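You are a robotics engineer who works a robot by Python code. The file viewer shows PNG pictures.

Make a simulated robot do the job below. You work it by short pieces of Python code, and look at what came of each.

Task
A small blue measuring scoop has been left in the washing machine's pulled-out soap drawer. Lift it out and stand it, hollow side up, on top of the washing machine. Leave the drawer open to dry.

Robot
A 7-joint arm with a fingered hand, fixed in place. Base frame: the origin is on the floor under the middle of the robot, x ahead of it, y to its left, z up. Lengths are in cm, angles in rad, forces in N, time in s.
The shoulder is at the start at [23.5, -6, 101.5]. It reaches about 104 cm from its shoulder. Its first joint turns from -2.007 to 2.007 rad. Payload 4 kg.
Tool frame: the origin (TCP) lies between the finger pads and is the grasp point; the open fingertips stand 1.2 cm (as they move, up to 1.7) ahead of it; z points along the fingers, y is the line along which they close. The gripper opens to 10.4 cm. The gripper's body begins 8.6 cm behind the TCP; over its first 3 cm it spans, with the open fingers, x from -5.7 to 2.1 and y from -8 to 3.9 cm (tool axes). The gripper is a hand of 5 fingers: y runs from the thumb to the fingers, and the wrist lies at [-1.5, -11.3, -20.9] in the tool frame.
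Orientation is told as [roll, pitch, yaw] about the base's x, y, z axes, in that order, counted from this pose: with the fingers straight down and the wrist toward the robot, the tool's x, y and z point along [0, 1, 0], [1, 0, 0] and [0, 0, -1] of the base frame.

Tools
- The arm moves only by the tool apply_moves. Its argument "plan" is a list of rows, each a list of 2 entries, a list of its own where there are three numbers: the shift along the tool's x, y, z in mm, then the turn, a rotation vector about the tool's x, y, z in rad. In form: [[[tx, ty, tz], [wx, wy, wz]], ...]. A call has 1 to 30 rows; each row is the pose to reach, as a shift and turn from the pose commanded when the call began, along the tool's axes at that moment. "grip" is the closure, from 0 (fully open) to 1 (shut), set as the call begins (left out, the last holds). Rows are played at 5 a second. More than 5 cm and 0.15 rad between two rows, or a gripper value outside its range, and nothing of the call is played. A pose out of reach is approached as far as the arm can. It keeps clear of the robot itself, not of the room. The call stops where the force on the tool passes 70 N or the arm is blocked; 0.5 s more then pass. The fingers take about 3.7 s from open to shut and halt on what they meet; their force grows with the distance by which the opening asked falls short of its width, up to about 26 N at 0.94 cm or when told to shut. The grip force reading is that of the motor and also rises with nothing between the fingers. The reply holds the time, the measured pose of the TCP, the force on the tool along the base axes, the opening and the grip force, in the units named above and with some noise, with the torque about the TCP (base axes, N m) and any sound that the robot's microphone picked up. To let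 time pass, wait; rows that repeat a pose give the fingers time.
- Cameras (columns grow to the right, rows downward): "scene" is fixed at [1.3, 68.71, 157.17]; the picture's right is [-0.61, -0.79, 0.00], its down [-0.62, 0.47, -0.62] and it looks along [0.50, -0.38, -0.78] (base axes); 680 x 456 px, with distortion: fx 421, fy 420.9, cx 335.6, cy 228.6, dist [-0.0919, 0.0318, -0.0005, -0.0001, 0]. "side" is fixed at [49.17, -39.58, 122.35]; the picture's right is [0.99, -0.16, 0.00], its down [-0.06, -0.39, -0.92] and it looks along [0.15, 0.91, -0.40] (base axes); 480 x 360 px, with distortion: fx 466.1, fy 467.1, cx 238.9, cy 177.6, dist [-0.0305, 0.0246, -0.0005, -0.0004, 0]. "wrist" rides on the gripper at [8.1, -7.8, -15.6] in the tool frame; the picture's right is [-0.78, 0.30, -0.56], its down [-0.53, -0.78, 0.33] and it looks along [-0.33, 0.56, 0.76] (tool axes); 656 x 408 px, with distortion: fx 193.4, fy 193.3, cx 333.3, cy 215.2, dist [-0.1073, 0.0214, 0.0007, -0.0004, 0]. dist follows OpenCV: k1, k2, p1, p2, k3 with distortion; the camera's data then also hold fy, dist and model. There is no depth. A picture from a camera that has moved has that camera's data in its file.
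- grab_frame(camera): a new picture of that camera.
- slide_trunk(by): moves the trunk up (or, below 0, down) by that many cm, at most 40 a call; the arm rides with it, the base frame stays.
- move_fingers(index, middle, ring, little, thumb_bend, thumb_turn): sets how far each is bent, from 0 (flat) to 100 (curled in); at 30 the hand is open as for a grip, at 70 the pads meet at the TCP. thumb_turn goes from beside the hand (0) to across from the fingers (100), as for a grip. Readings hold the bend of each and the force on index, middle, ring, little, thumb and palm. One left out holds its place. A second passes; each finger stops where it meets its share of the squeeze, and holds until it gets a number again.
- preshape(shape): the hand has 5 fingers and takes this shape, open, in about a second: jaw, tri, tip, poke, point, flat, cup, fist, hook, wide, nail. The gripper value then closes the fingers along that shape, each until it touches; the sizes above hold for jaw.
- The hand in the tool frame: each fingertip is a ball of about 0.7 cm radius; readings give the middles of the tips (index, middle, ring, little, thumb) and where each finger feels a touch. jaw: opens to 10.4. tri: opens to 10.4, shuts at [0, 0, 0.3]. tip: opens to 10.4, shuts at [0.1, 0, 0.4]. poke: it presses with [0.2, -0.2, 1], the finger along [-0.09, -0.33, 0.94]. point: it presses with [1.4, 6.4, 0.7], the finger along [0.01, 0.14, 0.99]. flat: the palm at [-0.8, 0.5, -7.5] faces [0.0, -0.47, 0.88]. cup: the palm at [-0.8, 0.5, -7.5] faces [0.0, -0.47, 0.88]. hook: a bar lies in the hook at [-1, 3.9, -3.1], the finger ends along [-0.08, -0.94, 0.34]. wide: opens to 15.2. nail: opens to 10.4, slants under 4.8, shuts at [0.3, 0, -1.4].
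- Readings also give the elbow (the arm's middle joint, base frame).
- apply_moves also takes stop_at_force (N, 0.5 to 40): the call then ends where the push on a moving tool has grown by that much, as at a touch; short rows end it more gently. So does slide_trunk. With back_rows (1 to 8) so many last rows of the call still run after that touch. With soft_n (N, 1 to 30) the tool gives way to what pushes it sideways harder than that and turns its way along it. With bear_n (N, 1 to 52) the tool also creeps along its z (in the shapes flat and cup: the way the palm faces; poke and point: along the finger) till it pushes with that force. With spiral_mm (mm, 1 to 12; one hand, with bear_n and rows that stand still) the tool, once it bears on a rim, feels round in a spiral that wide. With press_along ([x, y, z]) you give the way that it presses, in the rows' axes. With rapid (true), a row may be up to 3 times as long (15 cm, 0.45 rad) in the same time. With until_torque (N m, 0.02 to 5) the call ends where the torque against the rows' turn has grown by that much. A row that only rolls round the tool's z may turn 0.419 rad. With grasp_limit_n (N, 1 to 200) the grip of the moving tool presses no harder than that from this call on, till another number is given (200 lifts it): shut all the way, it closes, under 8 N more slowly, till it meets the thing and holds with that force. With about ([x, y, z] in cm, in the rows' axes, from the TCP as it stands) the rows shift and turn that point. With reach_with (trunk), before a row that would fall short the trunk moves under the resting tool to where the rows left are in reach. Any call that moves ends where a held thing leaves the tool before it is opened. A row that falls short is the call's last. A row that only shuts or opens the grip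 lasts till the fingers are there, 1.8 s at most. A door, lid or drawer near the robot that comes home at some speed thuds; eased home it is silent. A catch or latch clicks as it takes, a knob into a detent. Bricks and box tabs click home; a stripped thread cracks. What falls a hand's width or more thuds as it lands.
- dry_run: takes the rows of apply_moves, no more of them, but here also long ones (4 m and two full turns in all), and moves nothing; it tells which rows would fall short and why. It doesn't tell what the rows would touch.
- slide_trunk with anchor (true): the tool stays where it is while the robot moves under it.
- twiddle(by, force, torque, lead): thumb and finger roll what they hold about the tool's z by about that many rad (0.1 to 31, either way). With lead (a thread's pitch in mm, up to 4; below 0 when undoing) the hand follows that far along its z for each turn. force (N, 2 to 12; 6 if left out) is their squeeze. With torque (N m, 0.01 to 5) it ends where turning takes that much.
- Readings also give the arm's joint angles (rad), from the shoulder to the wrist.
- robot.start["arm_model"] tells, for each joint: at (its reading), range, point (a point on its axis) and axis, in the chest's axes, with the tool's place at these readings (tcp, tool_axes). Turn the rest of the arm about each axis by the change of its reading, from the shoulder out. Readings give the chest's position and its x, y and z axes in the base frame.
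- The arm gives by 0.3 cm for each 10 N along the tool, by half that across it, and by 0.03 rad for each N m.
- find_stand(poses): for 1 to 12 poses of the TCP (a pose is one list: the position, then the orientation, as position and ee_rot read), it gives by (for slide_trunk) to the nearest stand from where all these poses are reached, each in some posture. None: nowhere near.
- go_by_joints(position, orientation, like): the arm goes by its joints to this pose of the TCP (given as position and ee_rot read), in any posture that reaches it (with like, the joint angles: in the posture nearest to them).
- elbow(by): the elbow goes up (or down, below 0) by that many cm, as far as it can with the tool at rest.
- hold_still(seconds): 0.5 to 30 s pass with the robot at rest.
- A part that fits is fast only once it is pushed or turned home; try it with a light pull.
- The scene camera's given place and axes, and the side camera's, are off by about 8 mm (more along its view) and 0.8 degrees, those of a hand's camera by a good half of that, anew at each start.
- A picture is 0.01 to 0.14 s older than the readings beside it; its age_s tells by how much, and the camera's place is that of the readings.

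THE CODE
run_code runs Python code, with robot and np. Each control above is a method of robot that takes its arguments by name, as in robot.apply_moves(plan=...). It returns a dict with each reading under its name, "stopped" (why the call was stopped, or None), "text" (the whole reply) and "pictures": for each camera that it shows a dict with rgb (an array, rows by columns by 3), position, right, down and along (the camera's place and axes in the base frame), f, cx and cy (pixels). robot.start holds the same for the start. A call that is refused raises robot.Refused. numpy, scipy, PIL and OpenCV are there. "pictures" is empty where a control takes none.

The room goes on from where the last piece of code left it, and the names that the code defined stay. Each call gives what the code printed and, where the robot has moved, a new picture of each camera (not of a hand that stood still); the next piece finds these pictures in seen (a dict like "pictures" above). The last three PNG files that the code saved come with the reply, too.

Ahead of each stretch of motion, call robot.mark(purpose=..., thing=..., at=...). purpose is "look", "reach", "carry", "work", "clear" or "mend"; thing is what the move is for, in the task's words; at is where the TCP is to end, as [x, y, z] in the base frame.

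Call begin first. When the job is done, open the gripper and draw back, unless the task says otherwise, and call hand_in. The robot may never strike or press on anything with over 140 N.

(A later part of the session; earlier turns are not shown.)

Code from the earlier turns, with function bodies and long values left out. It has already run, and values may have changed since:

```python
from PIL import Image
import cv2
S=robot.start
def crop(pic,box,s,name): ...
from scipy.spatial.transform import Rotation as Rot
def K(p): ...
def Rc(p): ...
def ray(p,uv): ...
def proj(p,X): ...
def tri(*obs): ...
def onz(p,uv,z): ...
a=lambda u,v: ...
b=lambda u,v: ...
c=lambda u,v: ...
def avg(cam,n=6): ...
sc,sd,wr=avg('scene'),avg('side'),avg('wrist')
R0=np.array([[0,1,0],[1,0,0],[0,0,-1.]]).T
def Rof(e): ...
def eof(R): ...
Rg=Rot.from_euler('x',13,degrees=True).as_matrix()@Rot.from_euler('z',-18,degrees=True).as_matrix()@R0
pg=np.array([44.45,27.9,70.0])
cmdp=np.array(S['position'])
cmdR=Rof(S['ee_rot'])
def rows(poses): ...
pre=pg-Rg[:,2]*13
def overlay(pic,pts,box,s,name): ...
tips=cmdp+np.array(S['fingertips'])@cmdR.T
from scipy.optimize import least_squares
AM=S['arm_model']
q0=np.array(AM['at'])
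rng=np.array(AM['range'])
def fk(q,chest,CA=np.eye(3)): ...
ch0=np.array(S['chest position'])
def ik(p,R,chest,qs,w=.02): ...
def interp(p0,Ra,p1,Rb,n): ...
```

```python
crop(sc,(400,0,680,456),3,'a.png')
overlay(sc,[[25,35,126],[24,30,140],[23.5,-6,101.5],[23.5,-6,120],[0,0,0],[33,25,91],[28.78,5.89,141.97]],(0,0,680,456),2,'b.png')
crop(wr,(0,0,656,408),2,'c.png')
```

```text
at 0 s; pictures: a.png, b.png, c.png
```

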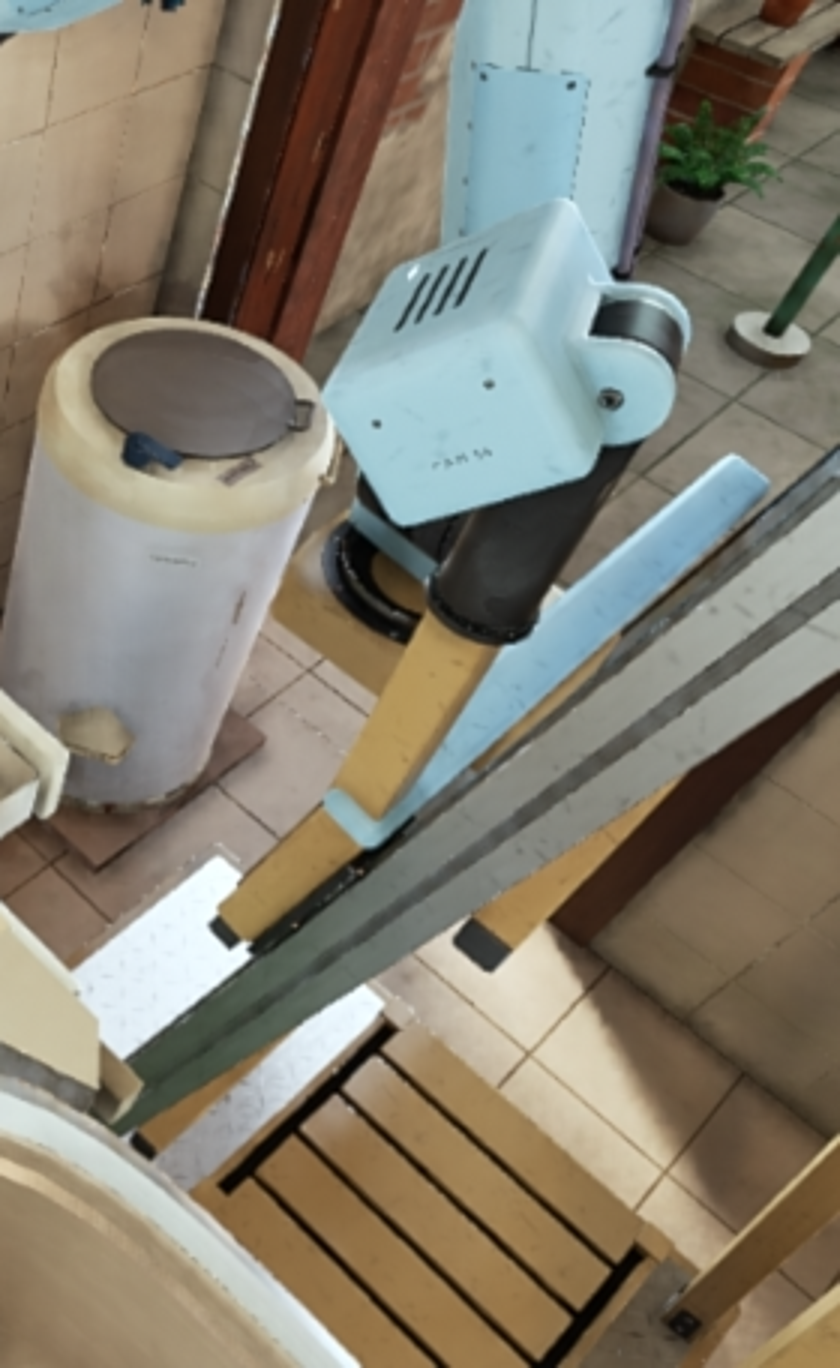

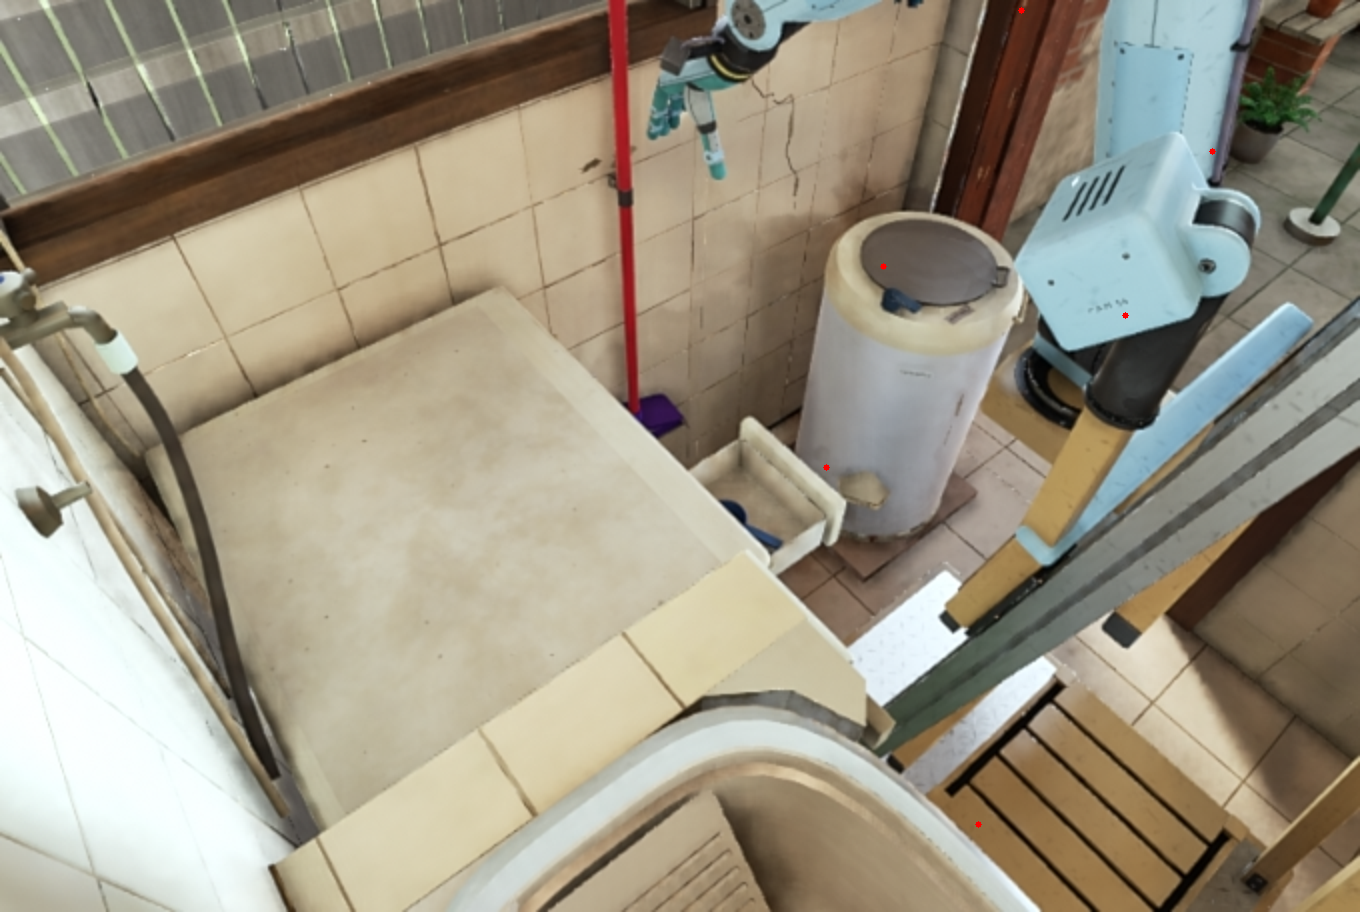

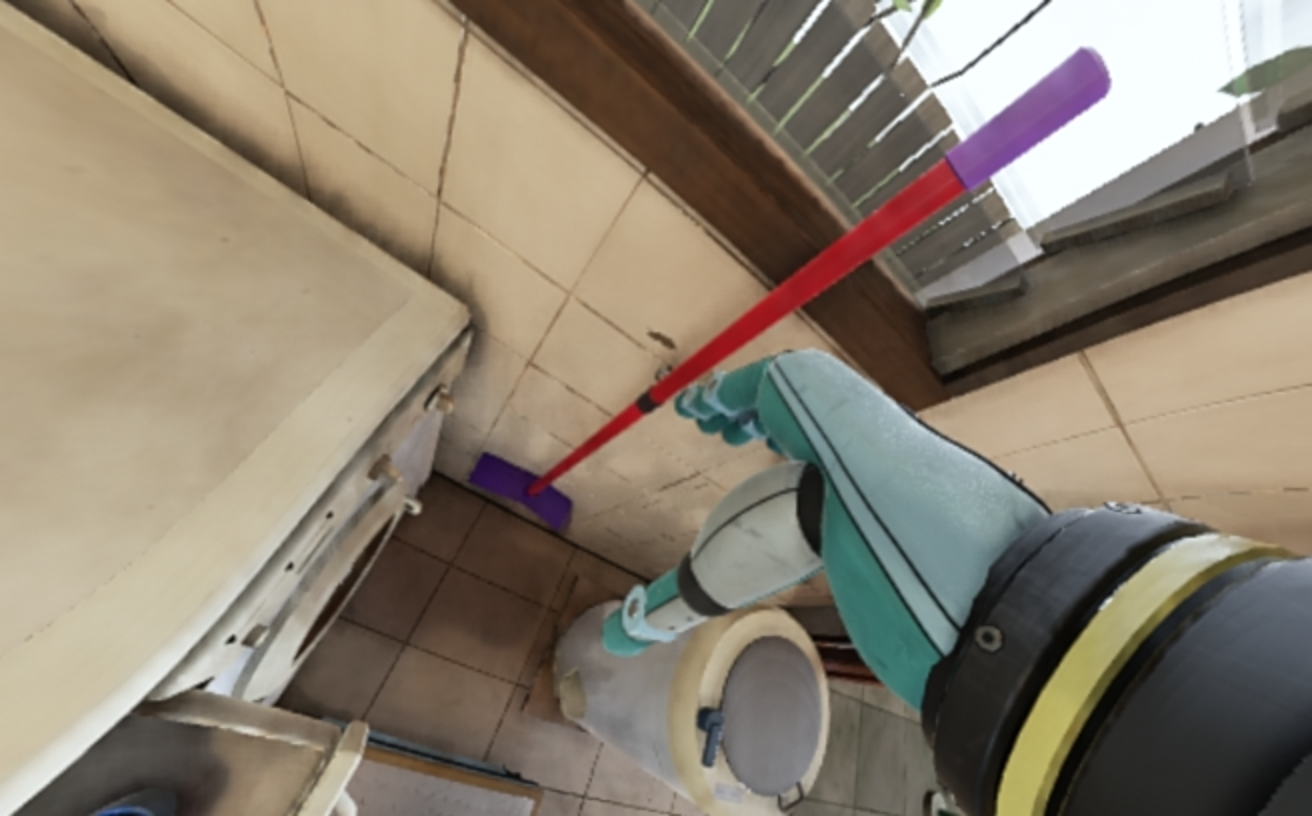

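```python
robot.mark(purpose="reach",thing="blue measuring scoop",at=[44.5,27.9,70.0])
r=robot.slide_trunk(by=18,anchor=True);print(r['text'])
cmdp=np.array(r['position']);cmdR=Rof(r['ee_rot'])
print(robot.dry_run(plan=rows([(pre,Rg),(pg,Rg),(pre+[0,0,3],Rg),(np.array([55,44,86.]),Rg),(np.array([55,44,82.]),Rg)]))['text'])
```

```text
t: 3.2
position: [72.84, 11.5, 102.78]
ee_rot: [0.001, 0.002, -0.001]
force: [-0.5, 0.4, -0.1]
torque: [0.0, -0.03, 0.01]
width: 10.36
gripper_force: 0.0
shape: jaw
bend: [30.0, 30.0, 30.0, 30.0, 30.0, 97.0]
finger forces: [0.0, 0.1, 0.0, 0.1, 0.0, 0.1]
fingertips: [[0.61, 5.84, 0.34], [-1.12, 5.94, 0.36], [-2.78, 5.85, -0.02], [-4.34, 5.71, -1.89], [-0.01, -5.93, 0.27]]
joint angles: [-0.723, 0.517, -0.424, 2.178, 0.33, -0.122, 0.073]
elbow: [39.47, 8.71, 154.65]
trunk travel left (down, up): [-73.0, 18.0]
chest position: [20.45, 0.01, 119.46]
chest axes: [[1.0, 0.0, -0.0008], [0.0, 1.0, -0.0002], [0.0008, 0.0002, 1.0]]
every row is in reach
fingertips at the last pose, as now bent (base frame): [[60.6, 42.8, 81.6], [60.2, 41.2, 81.1], [59.7, 39.5, 81.1], [59.0, 37.8, 82.7], [49.3, 45.7, 82.3]]
at 3 s; pictures: scene, wrist, side
```

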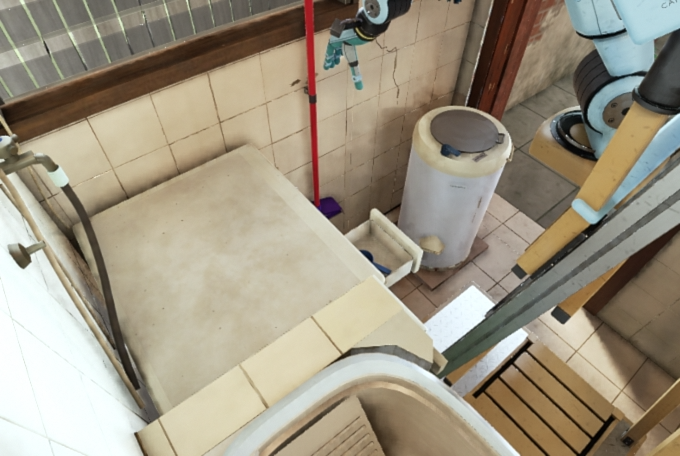

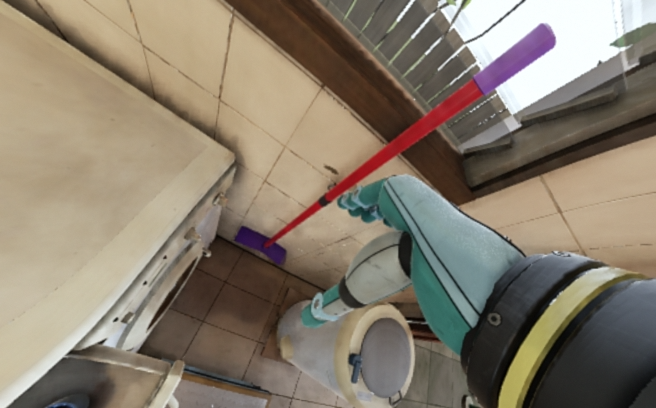

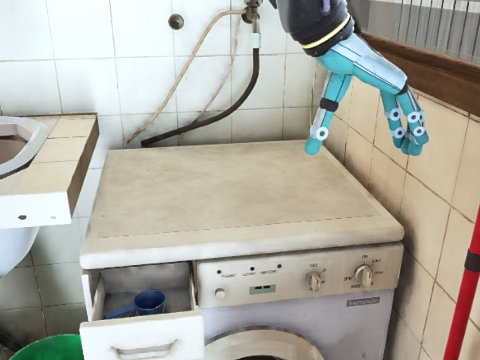

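```python
def go(poses,**kw):
    global cmdp,cmdR
    r=robot.apply_moves(plan=rows(poses),**kw)
    if r['stopped']: cmdp=np.array(r['position']);cmdR=Rof(r['ee_rot'])
    else: cmdp,cmdR=np.array(poses[-1][0],float),poses[-1][1]
    print(r['text']);return r
def bez(ctrl,Ra,Rb,n):
    w=Rot.from_matrix(Ra.T@Rb).as_rotvec();out=[]
    for i in range(1,n+1):
        s=(1-np.cos(np.pi*i/n))/2;c=[np.array(x,float) for x in ctrl]
        while len(c)>1:c=[c[j]*(1-s)+c[j+1]*s for j in range(len(c)-1)]
        out.append((c[0],Ra@Rot.from_rotvec(w*s).as_matrix()))
    return out
robot.mark(purpose="reach",thing="blue measuring scoop",at=[44.5,27.9,70.0])
print(robot.preshape(shape='tri')['text'])
pre=pg-Rg[:,2]*12
path=bez([cmdp,pre-Rg[:,2]*12,pre],cmdR,Rg,16)
print(max(np.linalg.norm(path[i+1][0]-path[i][0]) for i in range(15)))
r=go(path,grip=0.25)
```

```text
t: 4.1
position: [72.83, 11.51, 102.8]
ee_rot: [0.001, 0.002, -0.001]
force: [-0.6, -0.1, 1.0]
torque: [0.02, 0.01, 0.0]
width: 10.21
gripper_force: 0.0
shape: tri
bend: [31.0, 30.0, 92.0, 92.0, 30.0, 97.0]
finger forces: [0.0, 0.0, 0.1, 0.1, 0.0, 0.1]
fingertips: [[0.96, 5.82, 0.33], [-0.91, 5.87, 0.43], [-2.44, -0.66, -5.0], [-3.64, -0.89, -5.59], [0.05, -5.94, 0.18]]
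joint angles: [-0.724, 0.515, -0.424, 2.178, 0.33, -0.12, 0.073]
elbow: [39.47, 8.71, 154.65]
trunk travel left (down, up): [-73.0, 18.0]
chest position: [20.45, 0.01, 119.45]
chest axes: [[1.0, 0.0, -0.0008], [0.0, 1.0, -0.0002], [0.0008, 0.0002, 1.0]]
4.278365705180062
t: 8.1
position: [44.48, 25.09, 81.67]
ee_rot: [0.212, 0.069, -0.3]
force: [-0.1, -0.1, -0.1]
torque: [-0.02, -0.01, 0.0]
width: 7.86
gripper_force: 0.0
shape: tri
bend: [40.0, 40.0, 95.0, 96.0, 40.0, 99.0]
finger forces: [0.0, 0.0, 0.0, 0.0, 0.0, 0.1]
fingertips: [[0.96, 4.63, 0.44], [-0.84, 4.65, 0.39], [-2.49, -0.65, -5.52], [-3.59, -0.76, -6.07], [0.04, -4.68, 0.23]]
joint angles: [-1.182, 0.976, -0.037, 2.436, 0.846, -0.731, 0.771]
elbow: [34.63, 28.64, 139.88]
joints allow a turn about the tool's z of: [4.887, -4.363]
trunk travel left (down, up): [-73.0, 18.0]
chest position: [20.43, 0.06, 119.46]
chest axes: [[1.0, 0.0, -0.0006], [0.0, 1.0, -0.0006], [0.0006, 0.0006, 1.0]]
at 8 s; pictures: scene, wrist, side
```

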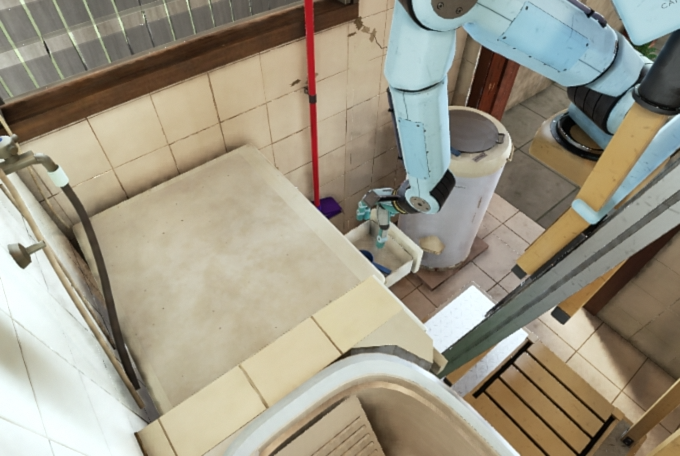

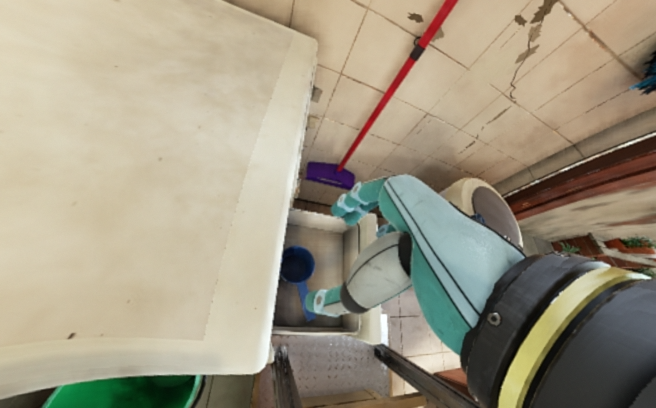

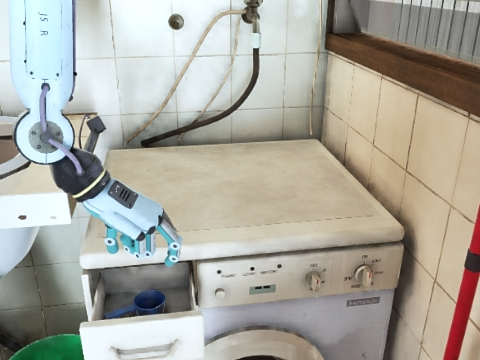

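```python
sc1,sd1,wr1=avg('scene',4),avg('side',4),avg('wrist',4)
def tipsof(r): return np.array(r['position'])+np.array(r['fingertips'])@Rof(r['ee_rot']).T
def circ(c,rad,n=16): return np.array([[c[0]+rad*np.cos(t),c[1]+rad*np.sin(t),c[2]] for t in np.arange(n)*2*np.pi/n])
T=tipsof(r);print(T,wr1['position'])
pts=np.vstack([T,circ([44.45,27.8,71.2],2.7),[[37.3,24.66,71.05]]])
overlay(sd1,pts,(70,190,230,340),7,'a.png');overlay(sc1,pts,(330,180,430,290),9,'b.png');overlay(wr1,pts,(250,190,400,350),7,'c.png')
```

```text
[[49.18236339 24.71468407 81.12317596]
 [48.65656113 23.02435059 80.79271462]
 [43.11882343 21.74720651 86.57570383]
 [42.68216192 20.63549404 86.88878864]
 [40.03126656 26.55774534 81.77674469]] [39.69 31.56 99.04]
at 8 s; pictures: a.png, b.png, c.png
```

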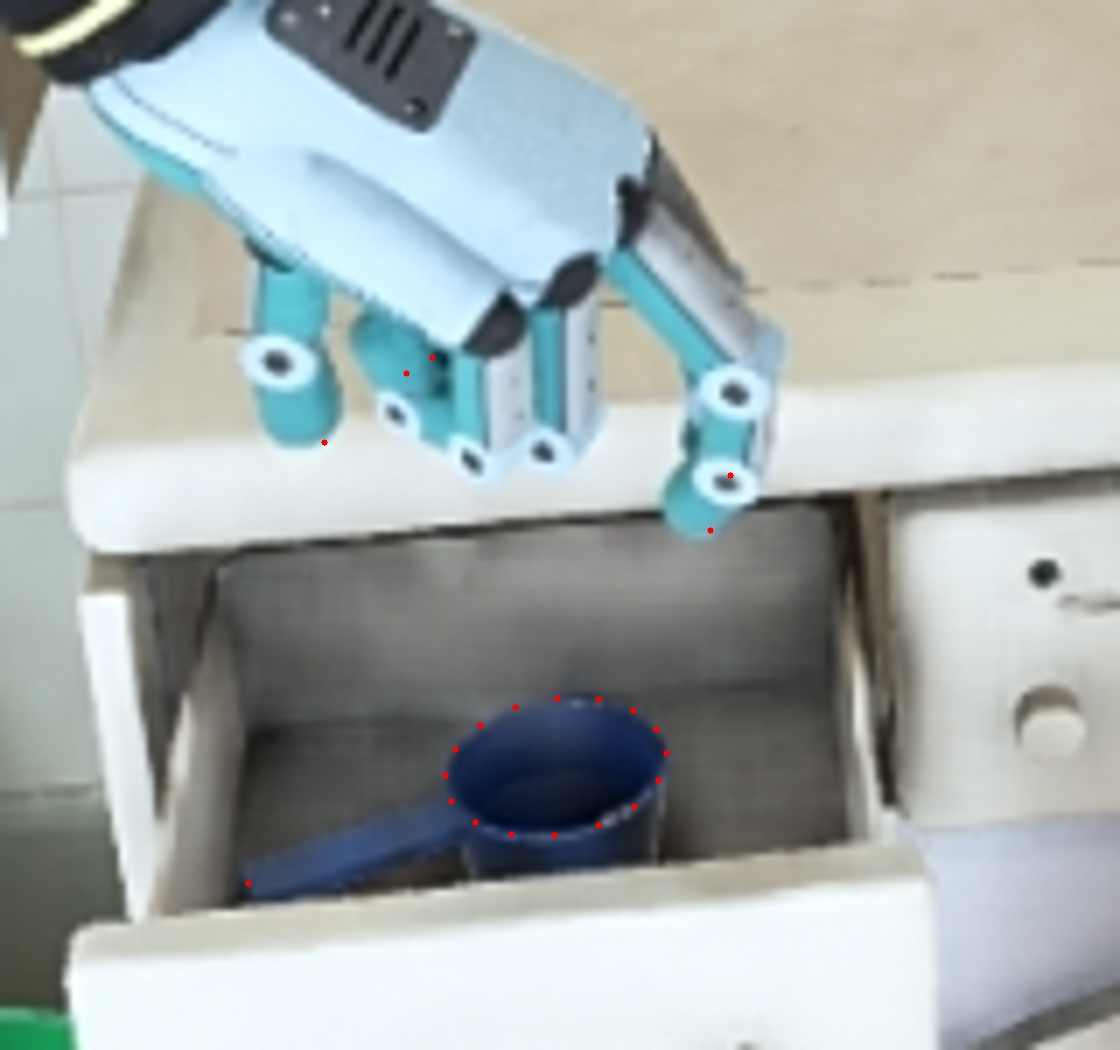

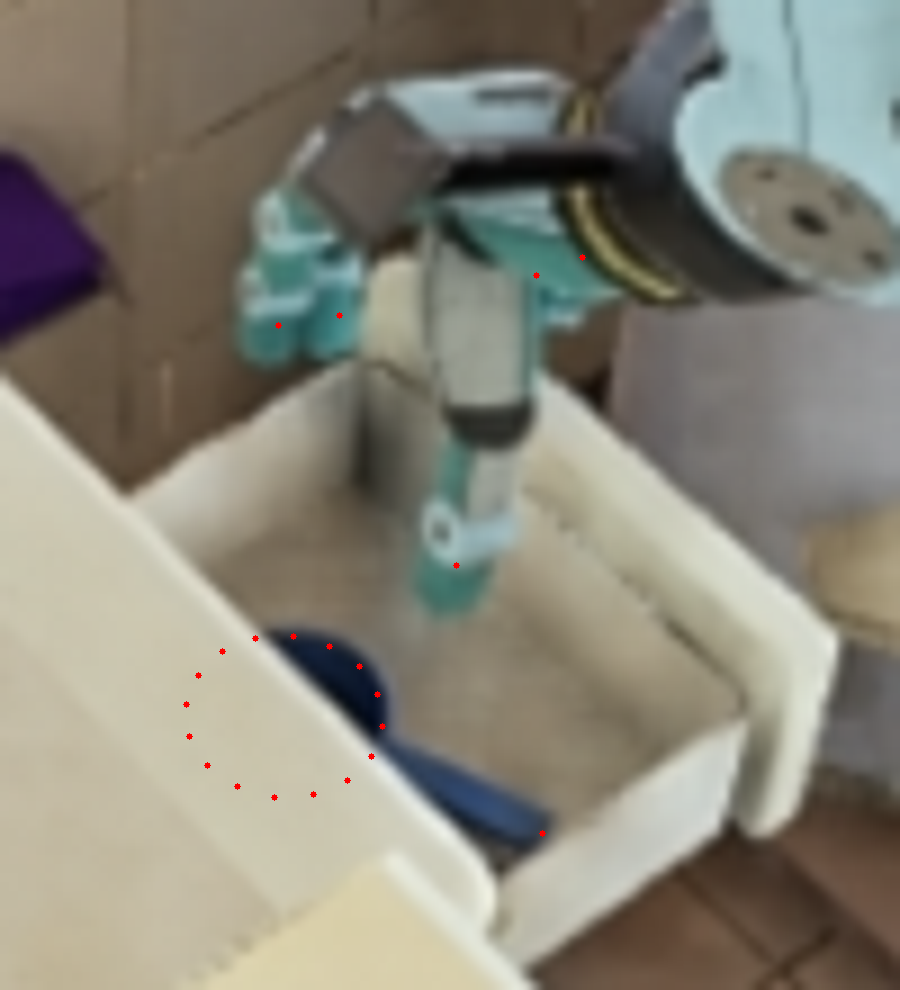

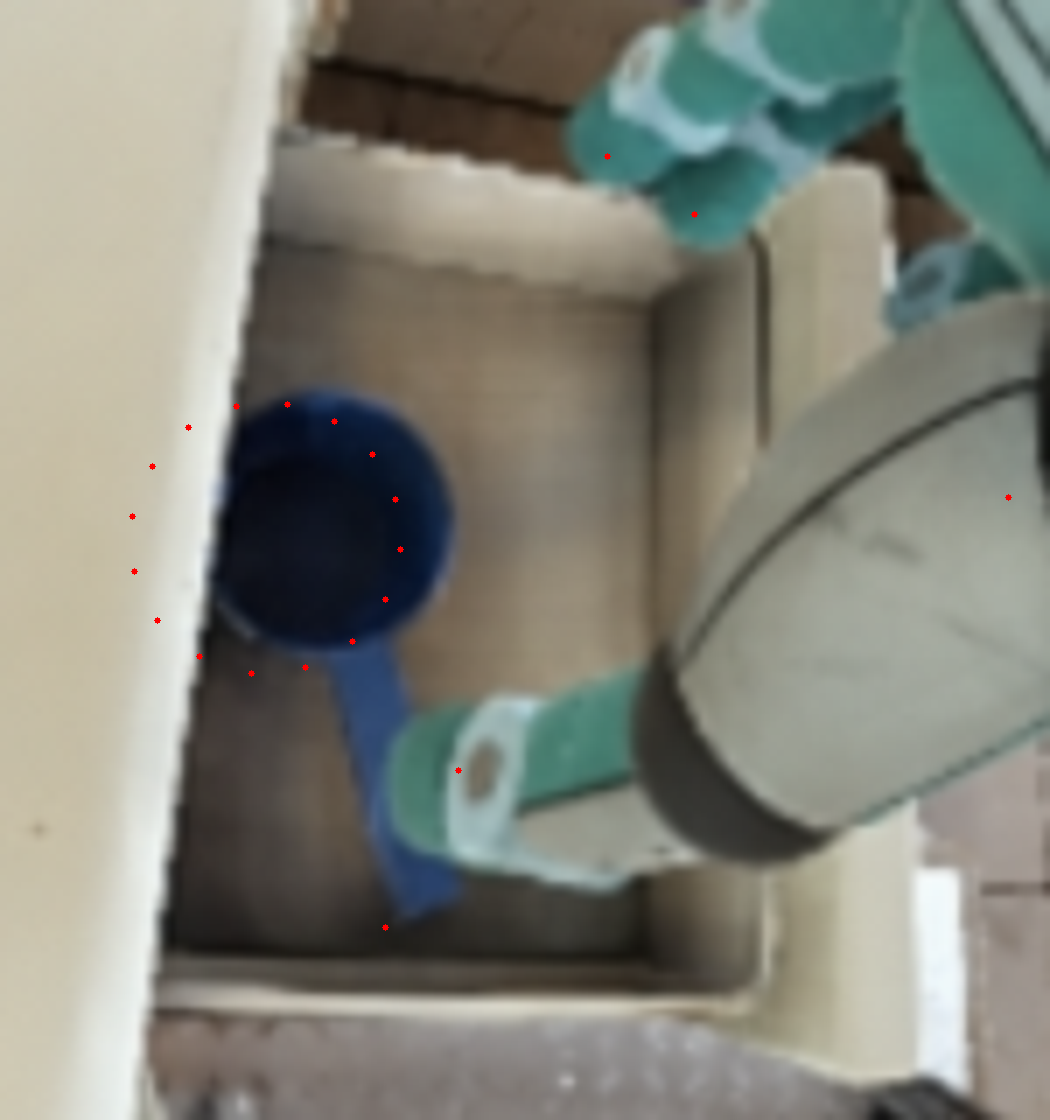

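```python
def px(o,s): return lambda u,v:np.array([o[0]+u/s-.5,o[1]+v/s-.5])
T0=tipsof(S);T1=T
cams={'sc':(sc,0),'sd':(sd,1),'w0':(wr,2),'w1':(wr1,2)}
f1,f2,f3=px((280,70),6),px((300,10),8),px((270,160),5)
g1,g2,g3=px((70,190),7),px((330,180),9),px((250,190),7);hb=px((70,240),7);hc=px((0,308),5)
known=[('sd',T0[i],f1(*u)) for i,u in zip((4,0,1,2,3),[(195,468),(712,437),(762,470),(818,480),(860,410)])]
known+=[('sc',T0[i],f2(*u)) for i,u in zip((4,0,1,2),[(472,610),(213,455),(256,440),(297,412)])]
known+=[('w0',T0[i],f3(*u)) for i,u in zip((4,0,1,2),[(212,785),(365,215),(423,255),(487,283)])]
known+=[('sd',T1[4],g1(300,407)),('sd',T1[1],g1(697,507)),('sc',T1[4],g2(450,585)),('sc',T1[0],g2(268,337)),('sc',T1[1],g2(333,330)),('w1',T1[4],g3(462,782)),('w1',T1[0],g3(617,140)),('w1',T1[1],g3(706,200))]
rim=[('w1',g3(*u)) for u in [(325,389),(400,415),(440,465),(454,520),(440,580),(400,628),(320,652),(255,640),(215,600),(240,425)]]
rim+=[('sd',hb(*u)) for u in [(447,430),(668,400),(575,346),(540,488),(480,375),(640,362),(640,455),(480,478)]]
rim+=[('sc',g2(*u)) for u in [(300,628),(345,640),(378,672),(390,710)]]
feat={'hA':[('w1',g3(400,922)),('sd',hb(240,520)),('sc',g2(530,850))],'hB':[('w1',g3(462,897)),('sc',g2(553,820))],
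'floorRF':[('w1',g3(652,303)),('sc',g2(362,480)),('w0',hc(812,338))],'wallRF':[('w1',g3(755,235)),('sc',g2(362,362)),('w0',hc(850,285))],'wallLF':[('w1',g3(765,1000)),('sc',g2(742,715))],
'topFR':[('sc',np.array([249,144])),('sd',np.array([402,227])),('w0',np.array([233,154])),('w1',np.array([316,40]))],
'spot':[('w1',np.array([71.5,336])),('sd',np.array([60+129/3-.5,120+287/3-.5])),('sc',np.array([50+841/3-.5,120+543/3-.5]))],
'insFL':[('w1',np.array([203,340.5])),('sd',np.array([60+112/3-.5,120+353/3-.5]))]}
def corr(p,d):
    q=dict(p);R=Rc(p);q['position']=np.array(p['position'])+R@d[:3];R=R@Rot.from_rotvec(d[3:]).as_matrix();q['right'],q['down'],q['along']=R.T;return q
def res(x):
    D=x[:18].reshape(3,6);C={k:corr(p,D[i]) for k,(p,i) in cams.items()};o=[]
    for i,s in enumerate((1,1,.55)): o+=list(D[i,:3]/(np.array([.5,.5,.9])*s))+list(D[i,3:]/(.009*s))
    for k,X,u in known:o+=list((proj(C[k],X)[0]-u)/(2.0 if k[0]=='w' else 1.3))
    cc=x[18:21]
    for k,u in rim:
        oo,d=ray(C[k],u);X=oo+d*(cc[2]-oo[2])/d[2];o.append((np.linalg.norm(X-cc)-x[21])/.12)
    for j,(n,ob) in enumerate(feat.items()):
        for k,u in ob:o+=list((proj(C[k],x[22+3*j:25+3*j])[0]-u)/1.2)
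    return np.array(o)
x0=np.r_[np.zeros(18),44.5,27.5,71.2,2.7,np.concatenate([tri(*[(cams[k][0],u) for k,u in ob])[0] for ob in feat.values()])]
sol=least_squares(res,x0,loss='soft_l1');x=sol.x;D=x[:18].reshape(3,6)
np.set_printoptions(suppress=True,precision=3)
print(D,x[18:22]);print({n:x[22+3*j:25+3*j].round(2) for j,n in enumerate(feat)});print(sol.fun.round(1))
C={k:corr(p,D[i]) for k,(p,i) in cams.items()}
for z in (78,79,80): print(z,onz(C['w1'],g3(215,560),z),onz(C['w1'],g3(155,980),z),onz(C['w0'],hc(250,320),z),onz(C['sc'],g2(300,660),z),onz(C['sd'],hb(500,178),z))
```

```text
[[ 0.063 -0.028 -0.254  0.004  0.002  0.002]
 [ 0.124  0.166  0.283 -0.008  0.004  0.   ]
 [-0.092  0.099  0.475 -0.001 -0.001  0.003]] [44.922 26.724 71.014  2.683]
{'hA': array([37.51, 24.43, 70.67]), 'hB': array([37.96, 23.13, 70.33]), 'floorRF': array([51.38, 18.47, 68.58]), 'wallRF': array([52.97, 17.5 , 71.47]), 'wallLF': array([36.39, 17.73, 72.67]), 'topFR': array([92.19, 30.41, 78.5 ]), 'spot': array([36.48, 43.01, 79.21]), 'insFL': array([36.34, 34.87, 79.21])}
[ 0.1 -0.1 -0.3  0.5  0.2  0.2  0.2  0.3  0.3 -0.9  0.4  0.  -0.3  0.4
  1.  -0.3 -0.3  0.6  0.3  0.8  1.4  0.   0.7 -0.5 -1.5 -0.5 -0.6  0.4
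 -0.1  0.3  0.   0.  -0.  -0.3  0.2 -0.1 -0.5 -0.7  0.4  0.2  0.4  0.1
  0.2  0.9  0.4  0.3 -0.6 -0.9 -0.4 -0.2 -0.   0.5 -0.4  0.3  0.3 -0.3
 -0.1  0.6 -0.1  0.5  0.  -0.  -0.2 -0.1 -0.3 -0.4 -0.6  0.4  0.1 -0.8
 -0.2  0.   0.4  0.2  0.1  0.1  0.1  0.6  0.1  0.4 -0.   0.  -0.2 -0.1
 -0.1  0.   0.2 -0.2 -0.1 -0.1  0.2 -0.1  0.8  1.8  0.1 -0.6 -0.8 -3.
 -1.2 -0.9 -0.2  0.2  0.9  2.8 -0.4 -0.   0.7 -0.6  0.2 -0.7  0.2  0.2
 -0.7 -0.1  0.   0.1 -0.1 -0.2 -0.3  0.3  0.3 -0.1 -0.  -0.  -0.  -0. ]
78 [42.82 29.49 78.  ] [37.27 29.52 78.  ] [52.53 28.85 78.  ] [42.38 29.06 78.  ] [44.12 26.75 78.  ]
79 [42.68 29.58 79.  ] [37.39 29.61 79.  ] [52.85 28.61 79.  ] [41.86 29.56 79.  ] [44.24 25.25 79.  ]
80 [42.53 29.68 80.  ] [37.51 29.71 80.  ] [53.17 28.38 80.  ] [41.34 30.06 80.  ] [44.36 23.75 80.  ]
at 8 s; pictures: none, as the robot has not moved
```

```python
for z in (67,67.5,68,68.5,69):
    print(z,'R edge',onz(C['w1'],g3(600,298),z),onz(C['w1'],g3(300,243),z),onz(C['w0'],hc(760,328),z),onz(C['w0'],hc(480,270),z),'F edge',onz(C['w1'],g3(652,500),z),onz(C['w0'],hc(770,410),z),'L',onz(C['w1'],g3(300,957),z))
def enh(pic,box,s,name,g):
    im=pic['rgb'].astype(float)/255;im=(np.clip(im*g,0,1)**.7*255).astype(np.uint8);crop({'rgb':im},box,s,name)
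enh(wr1,(270,235,330,300),14,'a.png',3);enh(sd1,(120,280,180,325),16,'b.png',2.2)
```

```text
67 R edge [52.27 19.51 67.  ] [52.3  27.51 67.  ] [50.41 19.66 67.  ] [50.42 27.88 67.  ] F edge [47.09 17.86 67.  ] [48.39 17.86 67.  ] L [36.44 25.56 67.  ]
67.5 R edge [52.07 19.7  67.5 ] [52.1  27.58 67.5 ] [50.55 19.66 67.5 ] [50.57 27.8  67.5 ] F edge [46.97 18.07 67.5 ] [48.56 17.88 67.5 ] L [36.49 25.65 67.5 ]
68 R edge [51.87 19.89 68.  ] [51.91 27.64 68.  ] [50.7  19.66 68.  ] [50.72 27.72 68.  ] F edge [46.86 18.29 68.  ] [48.73 17.9  68.  ] L [36.55 25.75 68.  ]
68.5 R edge [51.67 20.08 68.5 ] [51.71 27.7  68.5 ] [50.85 19.66 68.5 ] [50.86 27.63 68.5 ] F edge [46.74 18.5  68.5 ] [48.89 17.91 68.5 ] L [36.6  25.84 68.5 ]
69 R edge [51.48 20.27 69.  ] [51.51 27.77 69.  ] [50.99 19.66 69.  ] [51.01 27.55 69.  ] F edge [46.63 18.72 69.  ] [49.06 17.93 69.  ] L [36.65 25.93 69.  ]
at 8 s; pictures: a.png, b.png
```

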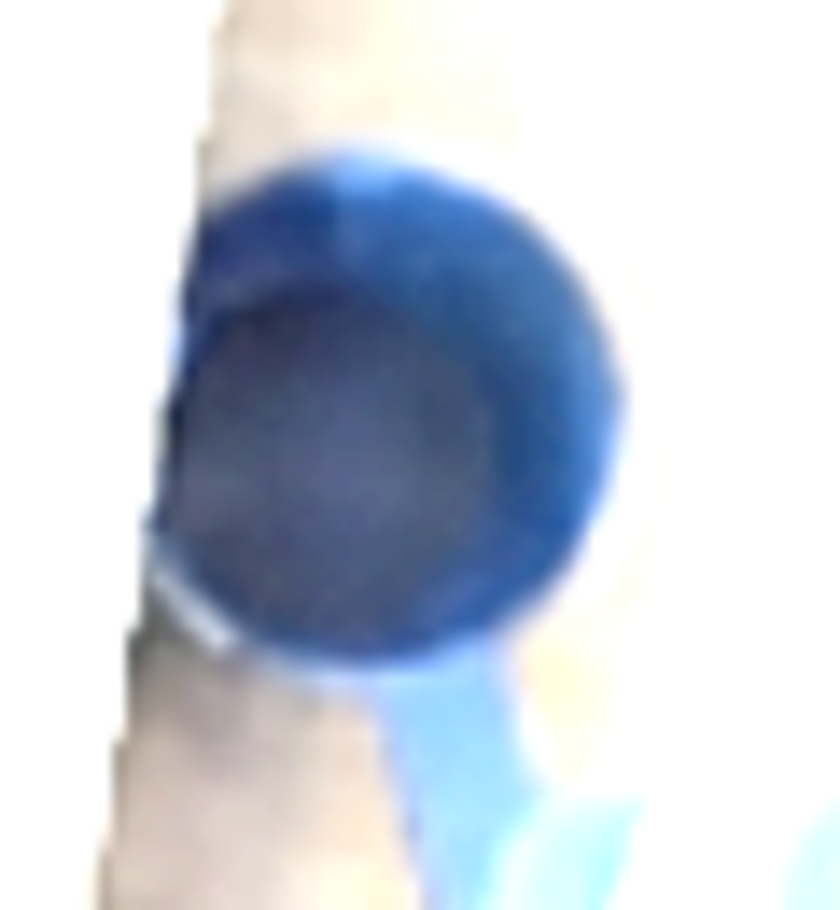

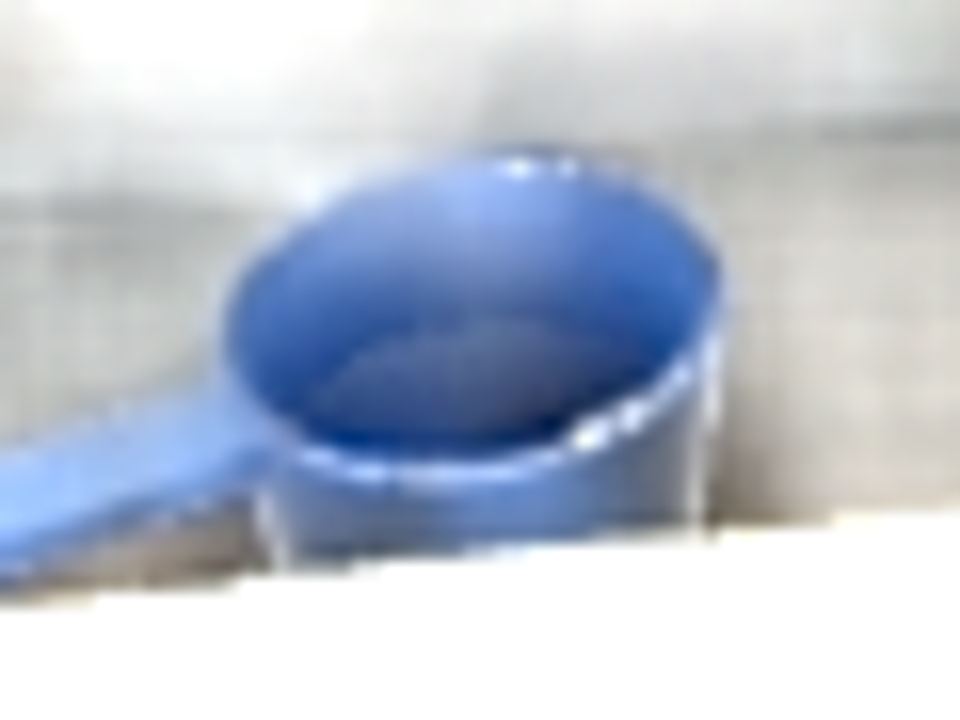

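```python
Rg=Rof([np.radians(12),0,np.radians(-20)])
cup=np.array([44.9,26.72,69.95]);pg=cup-Rg@[0.05,0,0.33];print(pg)
robot.mark(purpose="reach",thing="blue measuring scoop",at=[float(v) for v in pg])
r=go(bez([cmdp,pg-Rg[:,2]*6,pg],cmdR,Rg,12),stop_at_force=4)
sc2,sd2,wr2=avg('scene',3),avg('side',3),avg('wrist',3)
pts=np.vstack([tipsof(r),circ(x[18:21],2.68)])
overlay(corr(sd2,D[1]),pts,(70,210,230,350),7,'a.png');overlay(corr(wr2,D[2]),pts,(240,170,420,380),5,'c.png')
```

```text
[44.86  26.61  70.262]
t: 13.4
position: [44.86, 26.62, 70.4]
ee_rot: [0.209, -0.002, -0.344]
force: [-0.1, 0.3, 0.0]
torque: [0.03, -0.03, 0.01]
width: 7.86
gripper_force: 0.1
shape: tri
bend: [40.0, 40.0, 95.0, 96.0, 40.0, 99.0]
finger forces: [0.0, 0.1, 0.1, 0.0, 0.1, 0.0]
fingertips: [[0.96, 4.63, 0.44], [-0.84, 4.65, 0.39], [-2.49, -0.65, -5.52], [-3.59, -0.76, -6.07], [0.04, -4.68, 0.23]]
joint angles: [-1.236, 1.29, -0.028, 2.194, 0.946, -0.803, 0.812]
elbow: [34.25, 33.5, 127.18]
joints allow a turn about the tool's z of: [4.712, -3.316]
trunk travel left (down, up): [-73.0, 18.0]
chest position: [20.37, 0.0, 119.32]
chest axes: [[1.0, 0.0, -0.0006], [0.0, 1.0, -0.0007], [0.0006, 0.0007, 1.0]]
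at 13 s; pictures: scene, wrist, side, a.png, c.png
```

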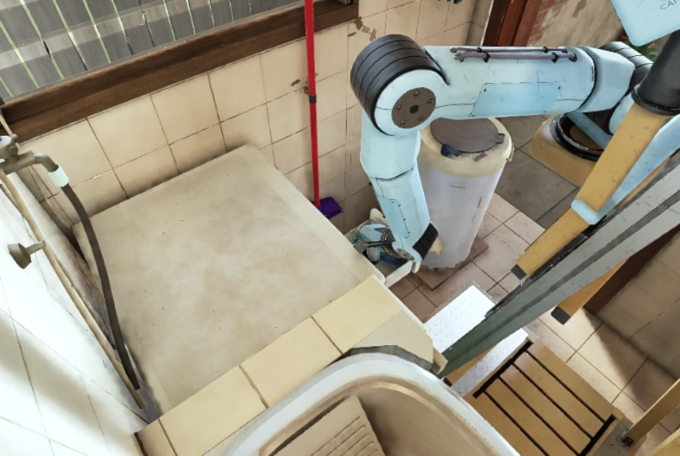

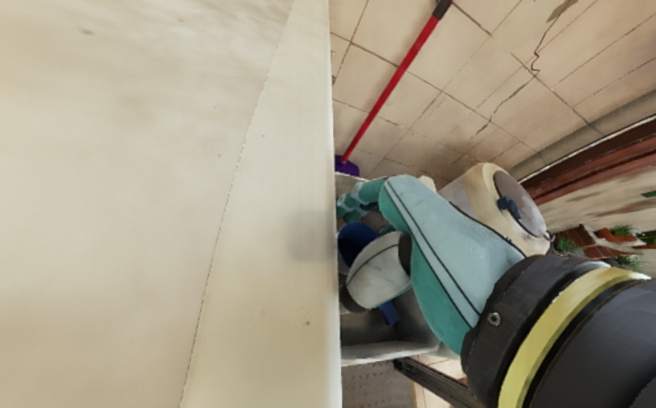

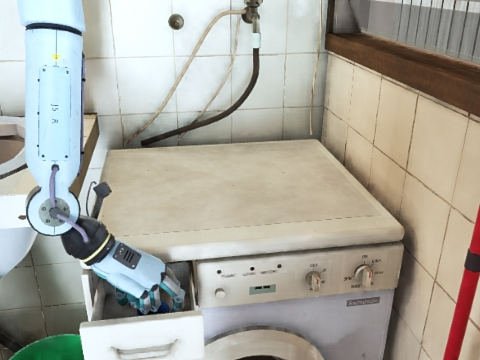

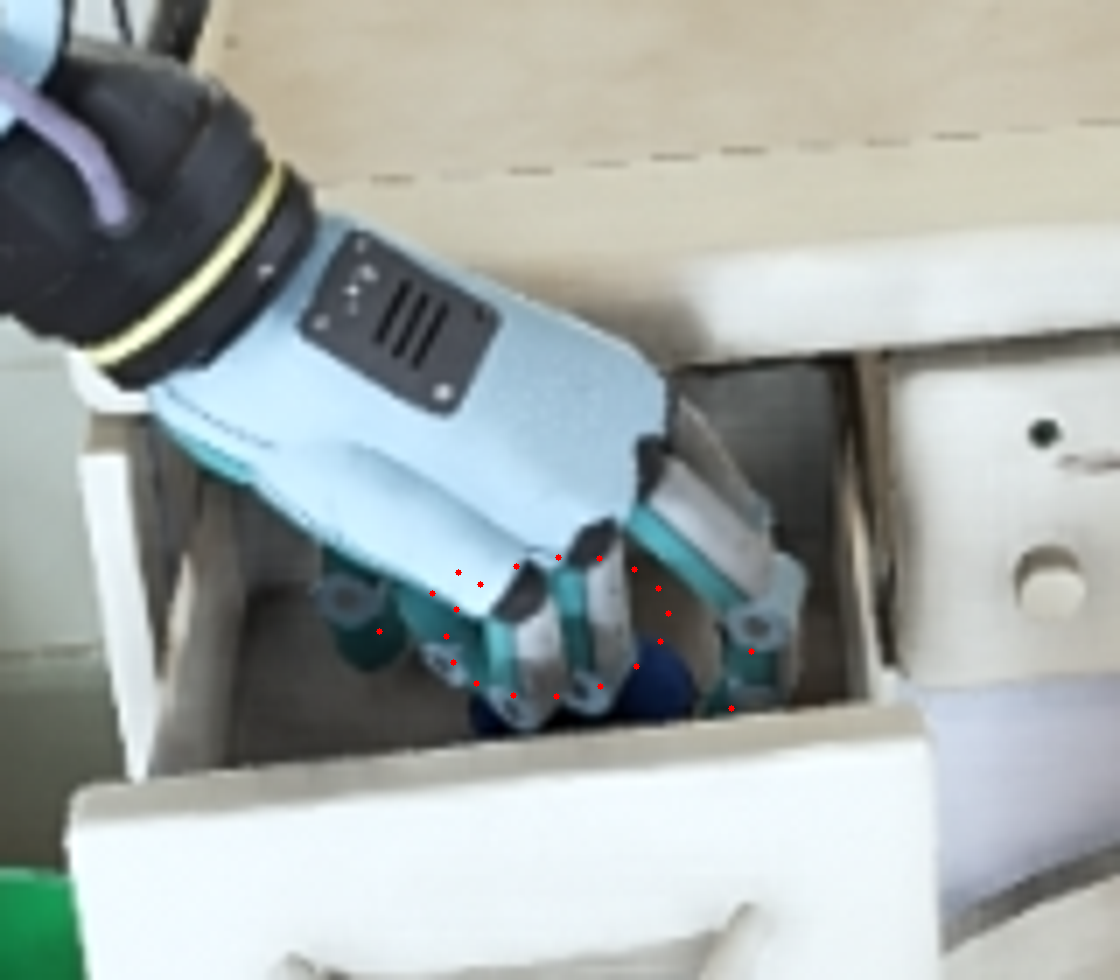

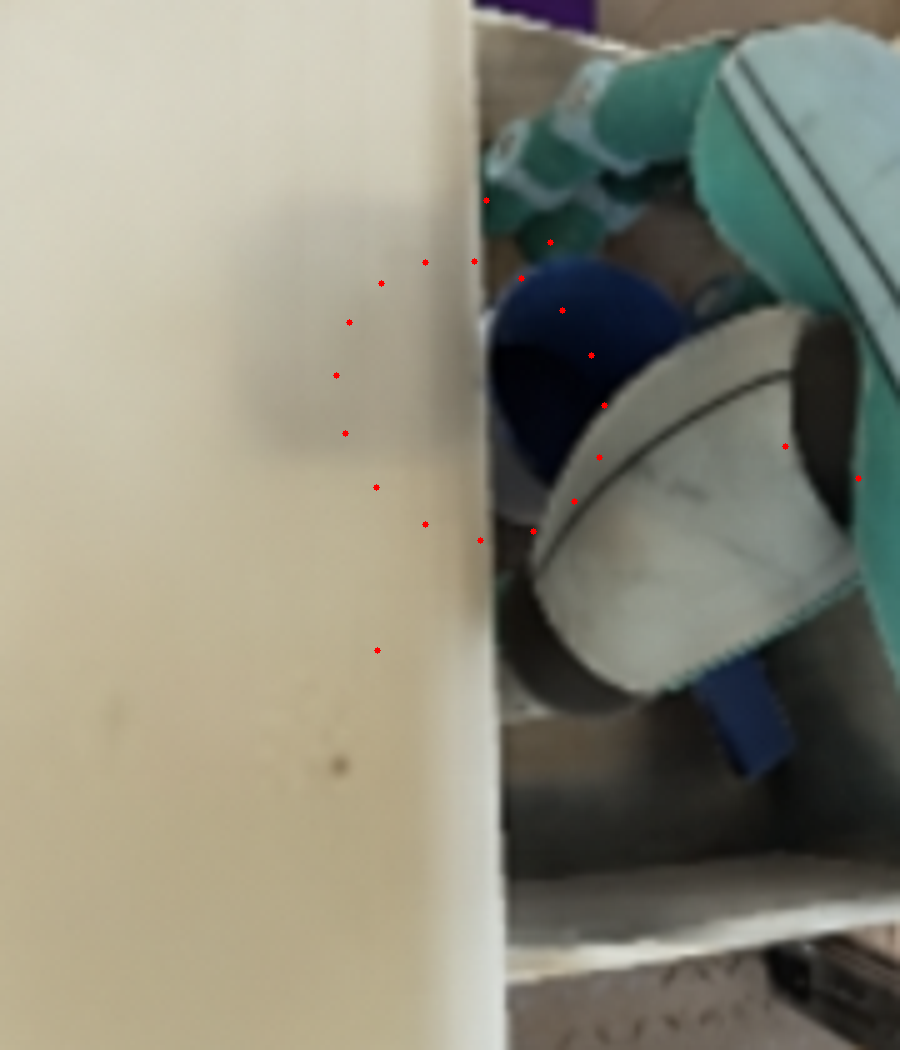

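```python
sc2,sd2,wr2=avg('scene',4),avg('side',4),avg('wrist',4)
W2=corr(wr2,D[2]);S2=corr(sd2,D[1])
k1=px((240,170),5);k2=px((70,210),7)
for z in (70.5,71,71.5):
    pw=np.array([onz(W2,k1(*u),z) for u in [(580,256),(525,275),(492,330),(492,400),(515,455),(545,487),(640,275),(688,325)]])
    ps=np.array([onz(S2,k2(*u),z) for u in [(640,640),(678,660),(695,690),(470,715),(480,690)]])
    for pp in (pw,ps):
        s=least_squares(lambda c:np.linalg.norm(pp[:,:2]-c,axis=1)-2.68,[45.5,23.5]);print(z,s.x,s.fun.round(2))
    print('handle',onz(W2,k1(752,782),z),onz(W2,k1(797,755),z),onz(W2,k1(692,688),z),onz(W2,k1(755,660),z))
enh(wr2,(320,170,450,380),5,'a.png',1.6);enh(sd2,(100,270,200,330),10,'b.png',1.6);crop(sc2,(330,190,440,300),8,'c.png')
```

```text
70.5 [45.695 23.642] [ 0.07 -0.   -0.07 -0.02  0.06  0.09  0.07 -0.01]
70.5 [45.503 24.174] [ 0.01 -0.01 -0.02 -0.01 -0.01]
handle [38.15 21.21 70.5 ] [38.55 20.08 70.5 ] [39.81 22.33 70.5 ] [40.28 20.8  70.5 ]
71 [45.436 23.876] [ 0.05  0.01 -0.06 -0.05  0.   -0.01  0.01 -0.12]
71 [45.541 23.509] [ 0.03 -0.01 -0.05 -0.03 -0.02]
handle [38.18 21.59 71.  ] [38.57 20.5  71.  ] [39.79 22.67 71.  ] [40.25 21.2  71.  ]
71.5 [45.17  24.101] [ 0.05  0.03 -0.04 -0.07 -0.06 -0.1  -0.05 -0.23]
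71.5 [45.587 22.848] [ 0.04 -0.02 -0.07 -0.05 -0.02]
handle [38.22 21.97 71.5 ] [38.59 20.92 71.5 ] [39.77 23.02 71.5 ] [40.21 21.59 71.5 ]
at 13 s; pictures: a.png, b.png, c.png
```

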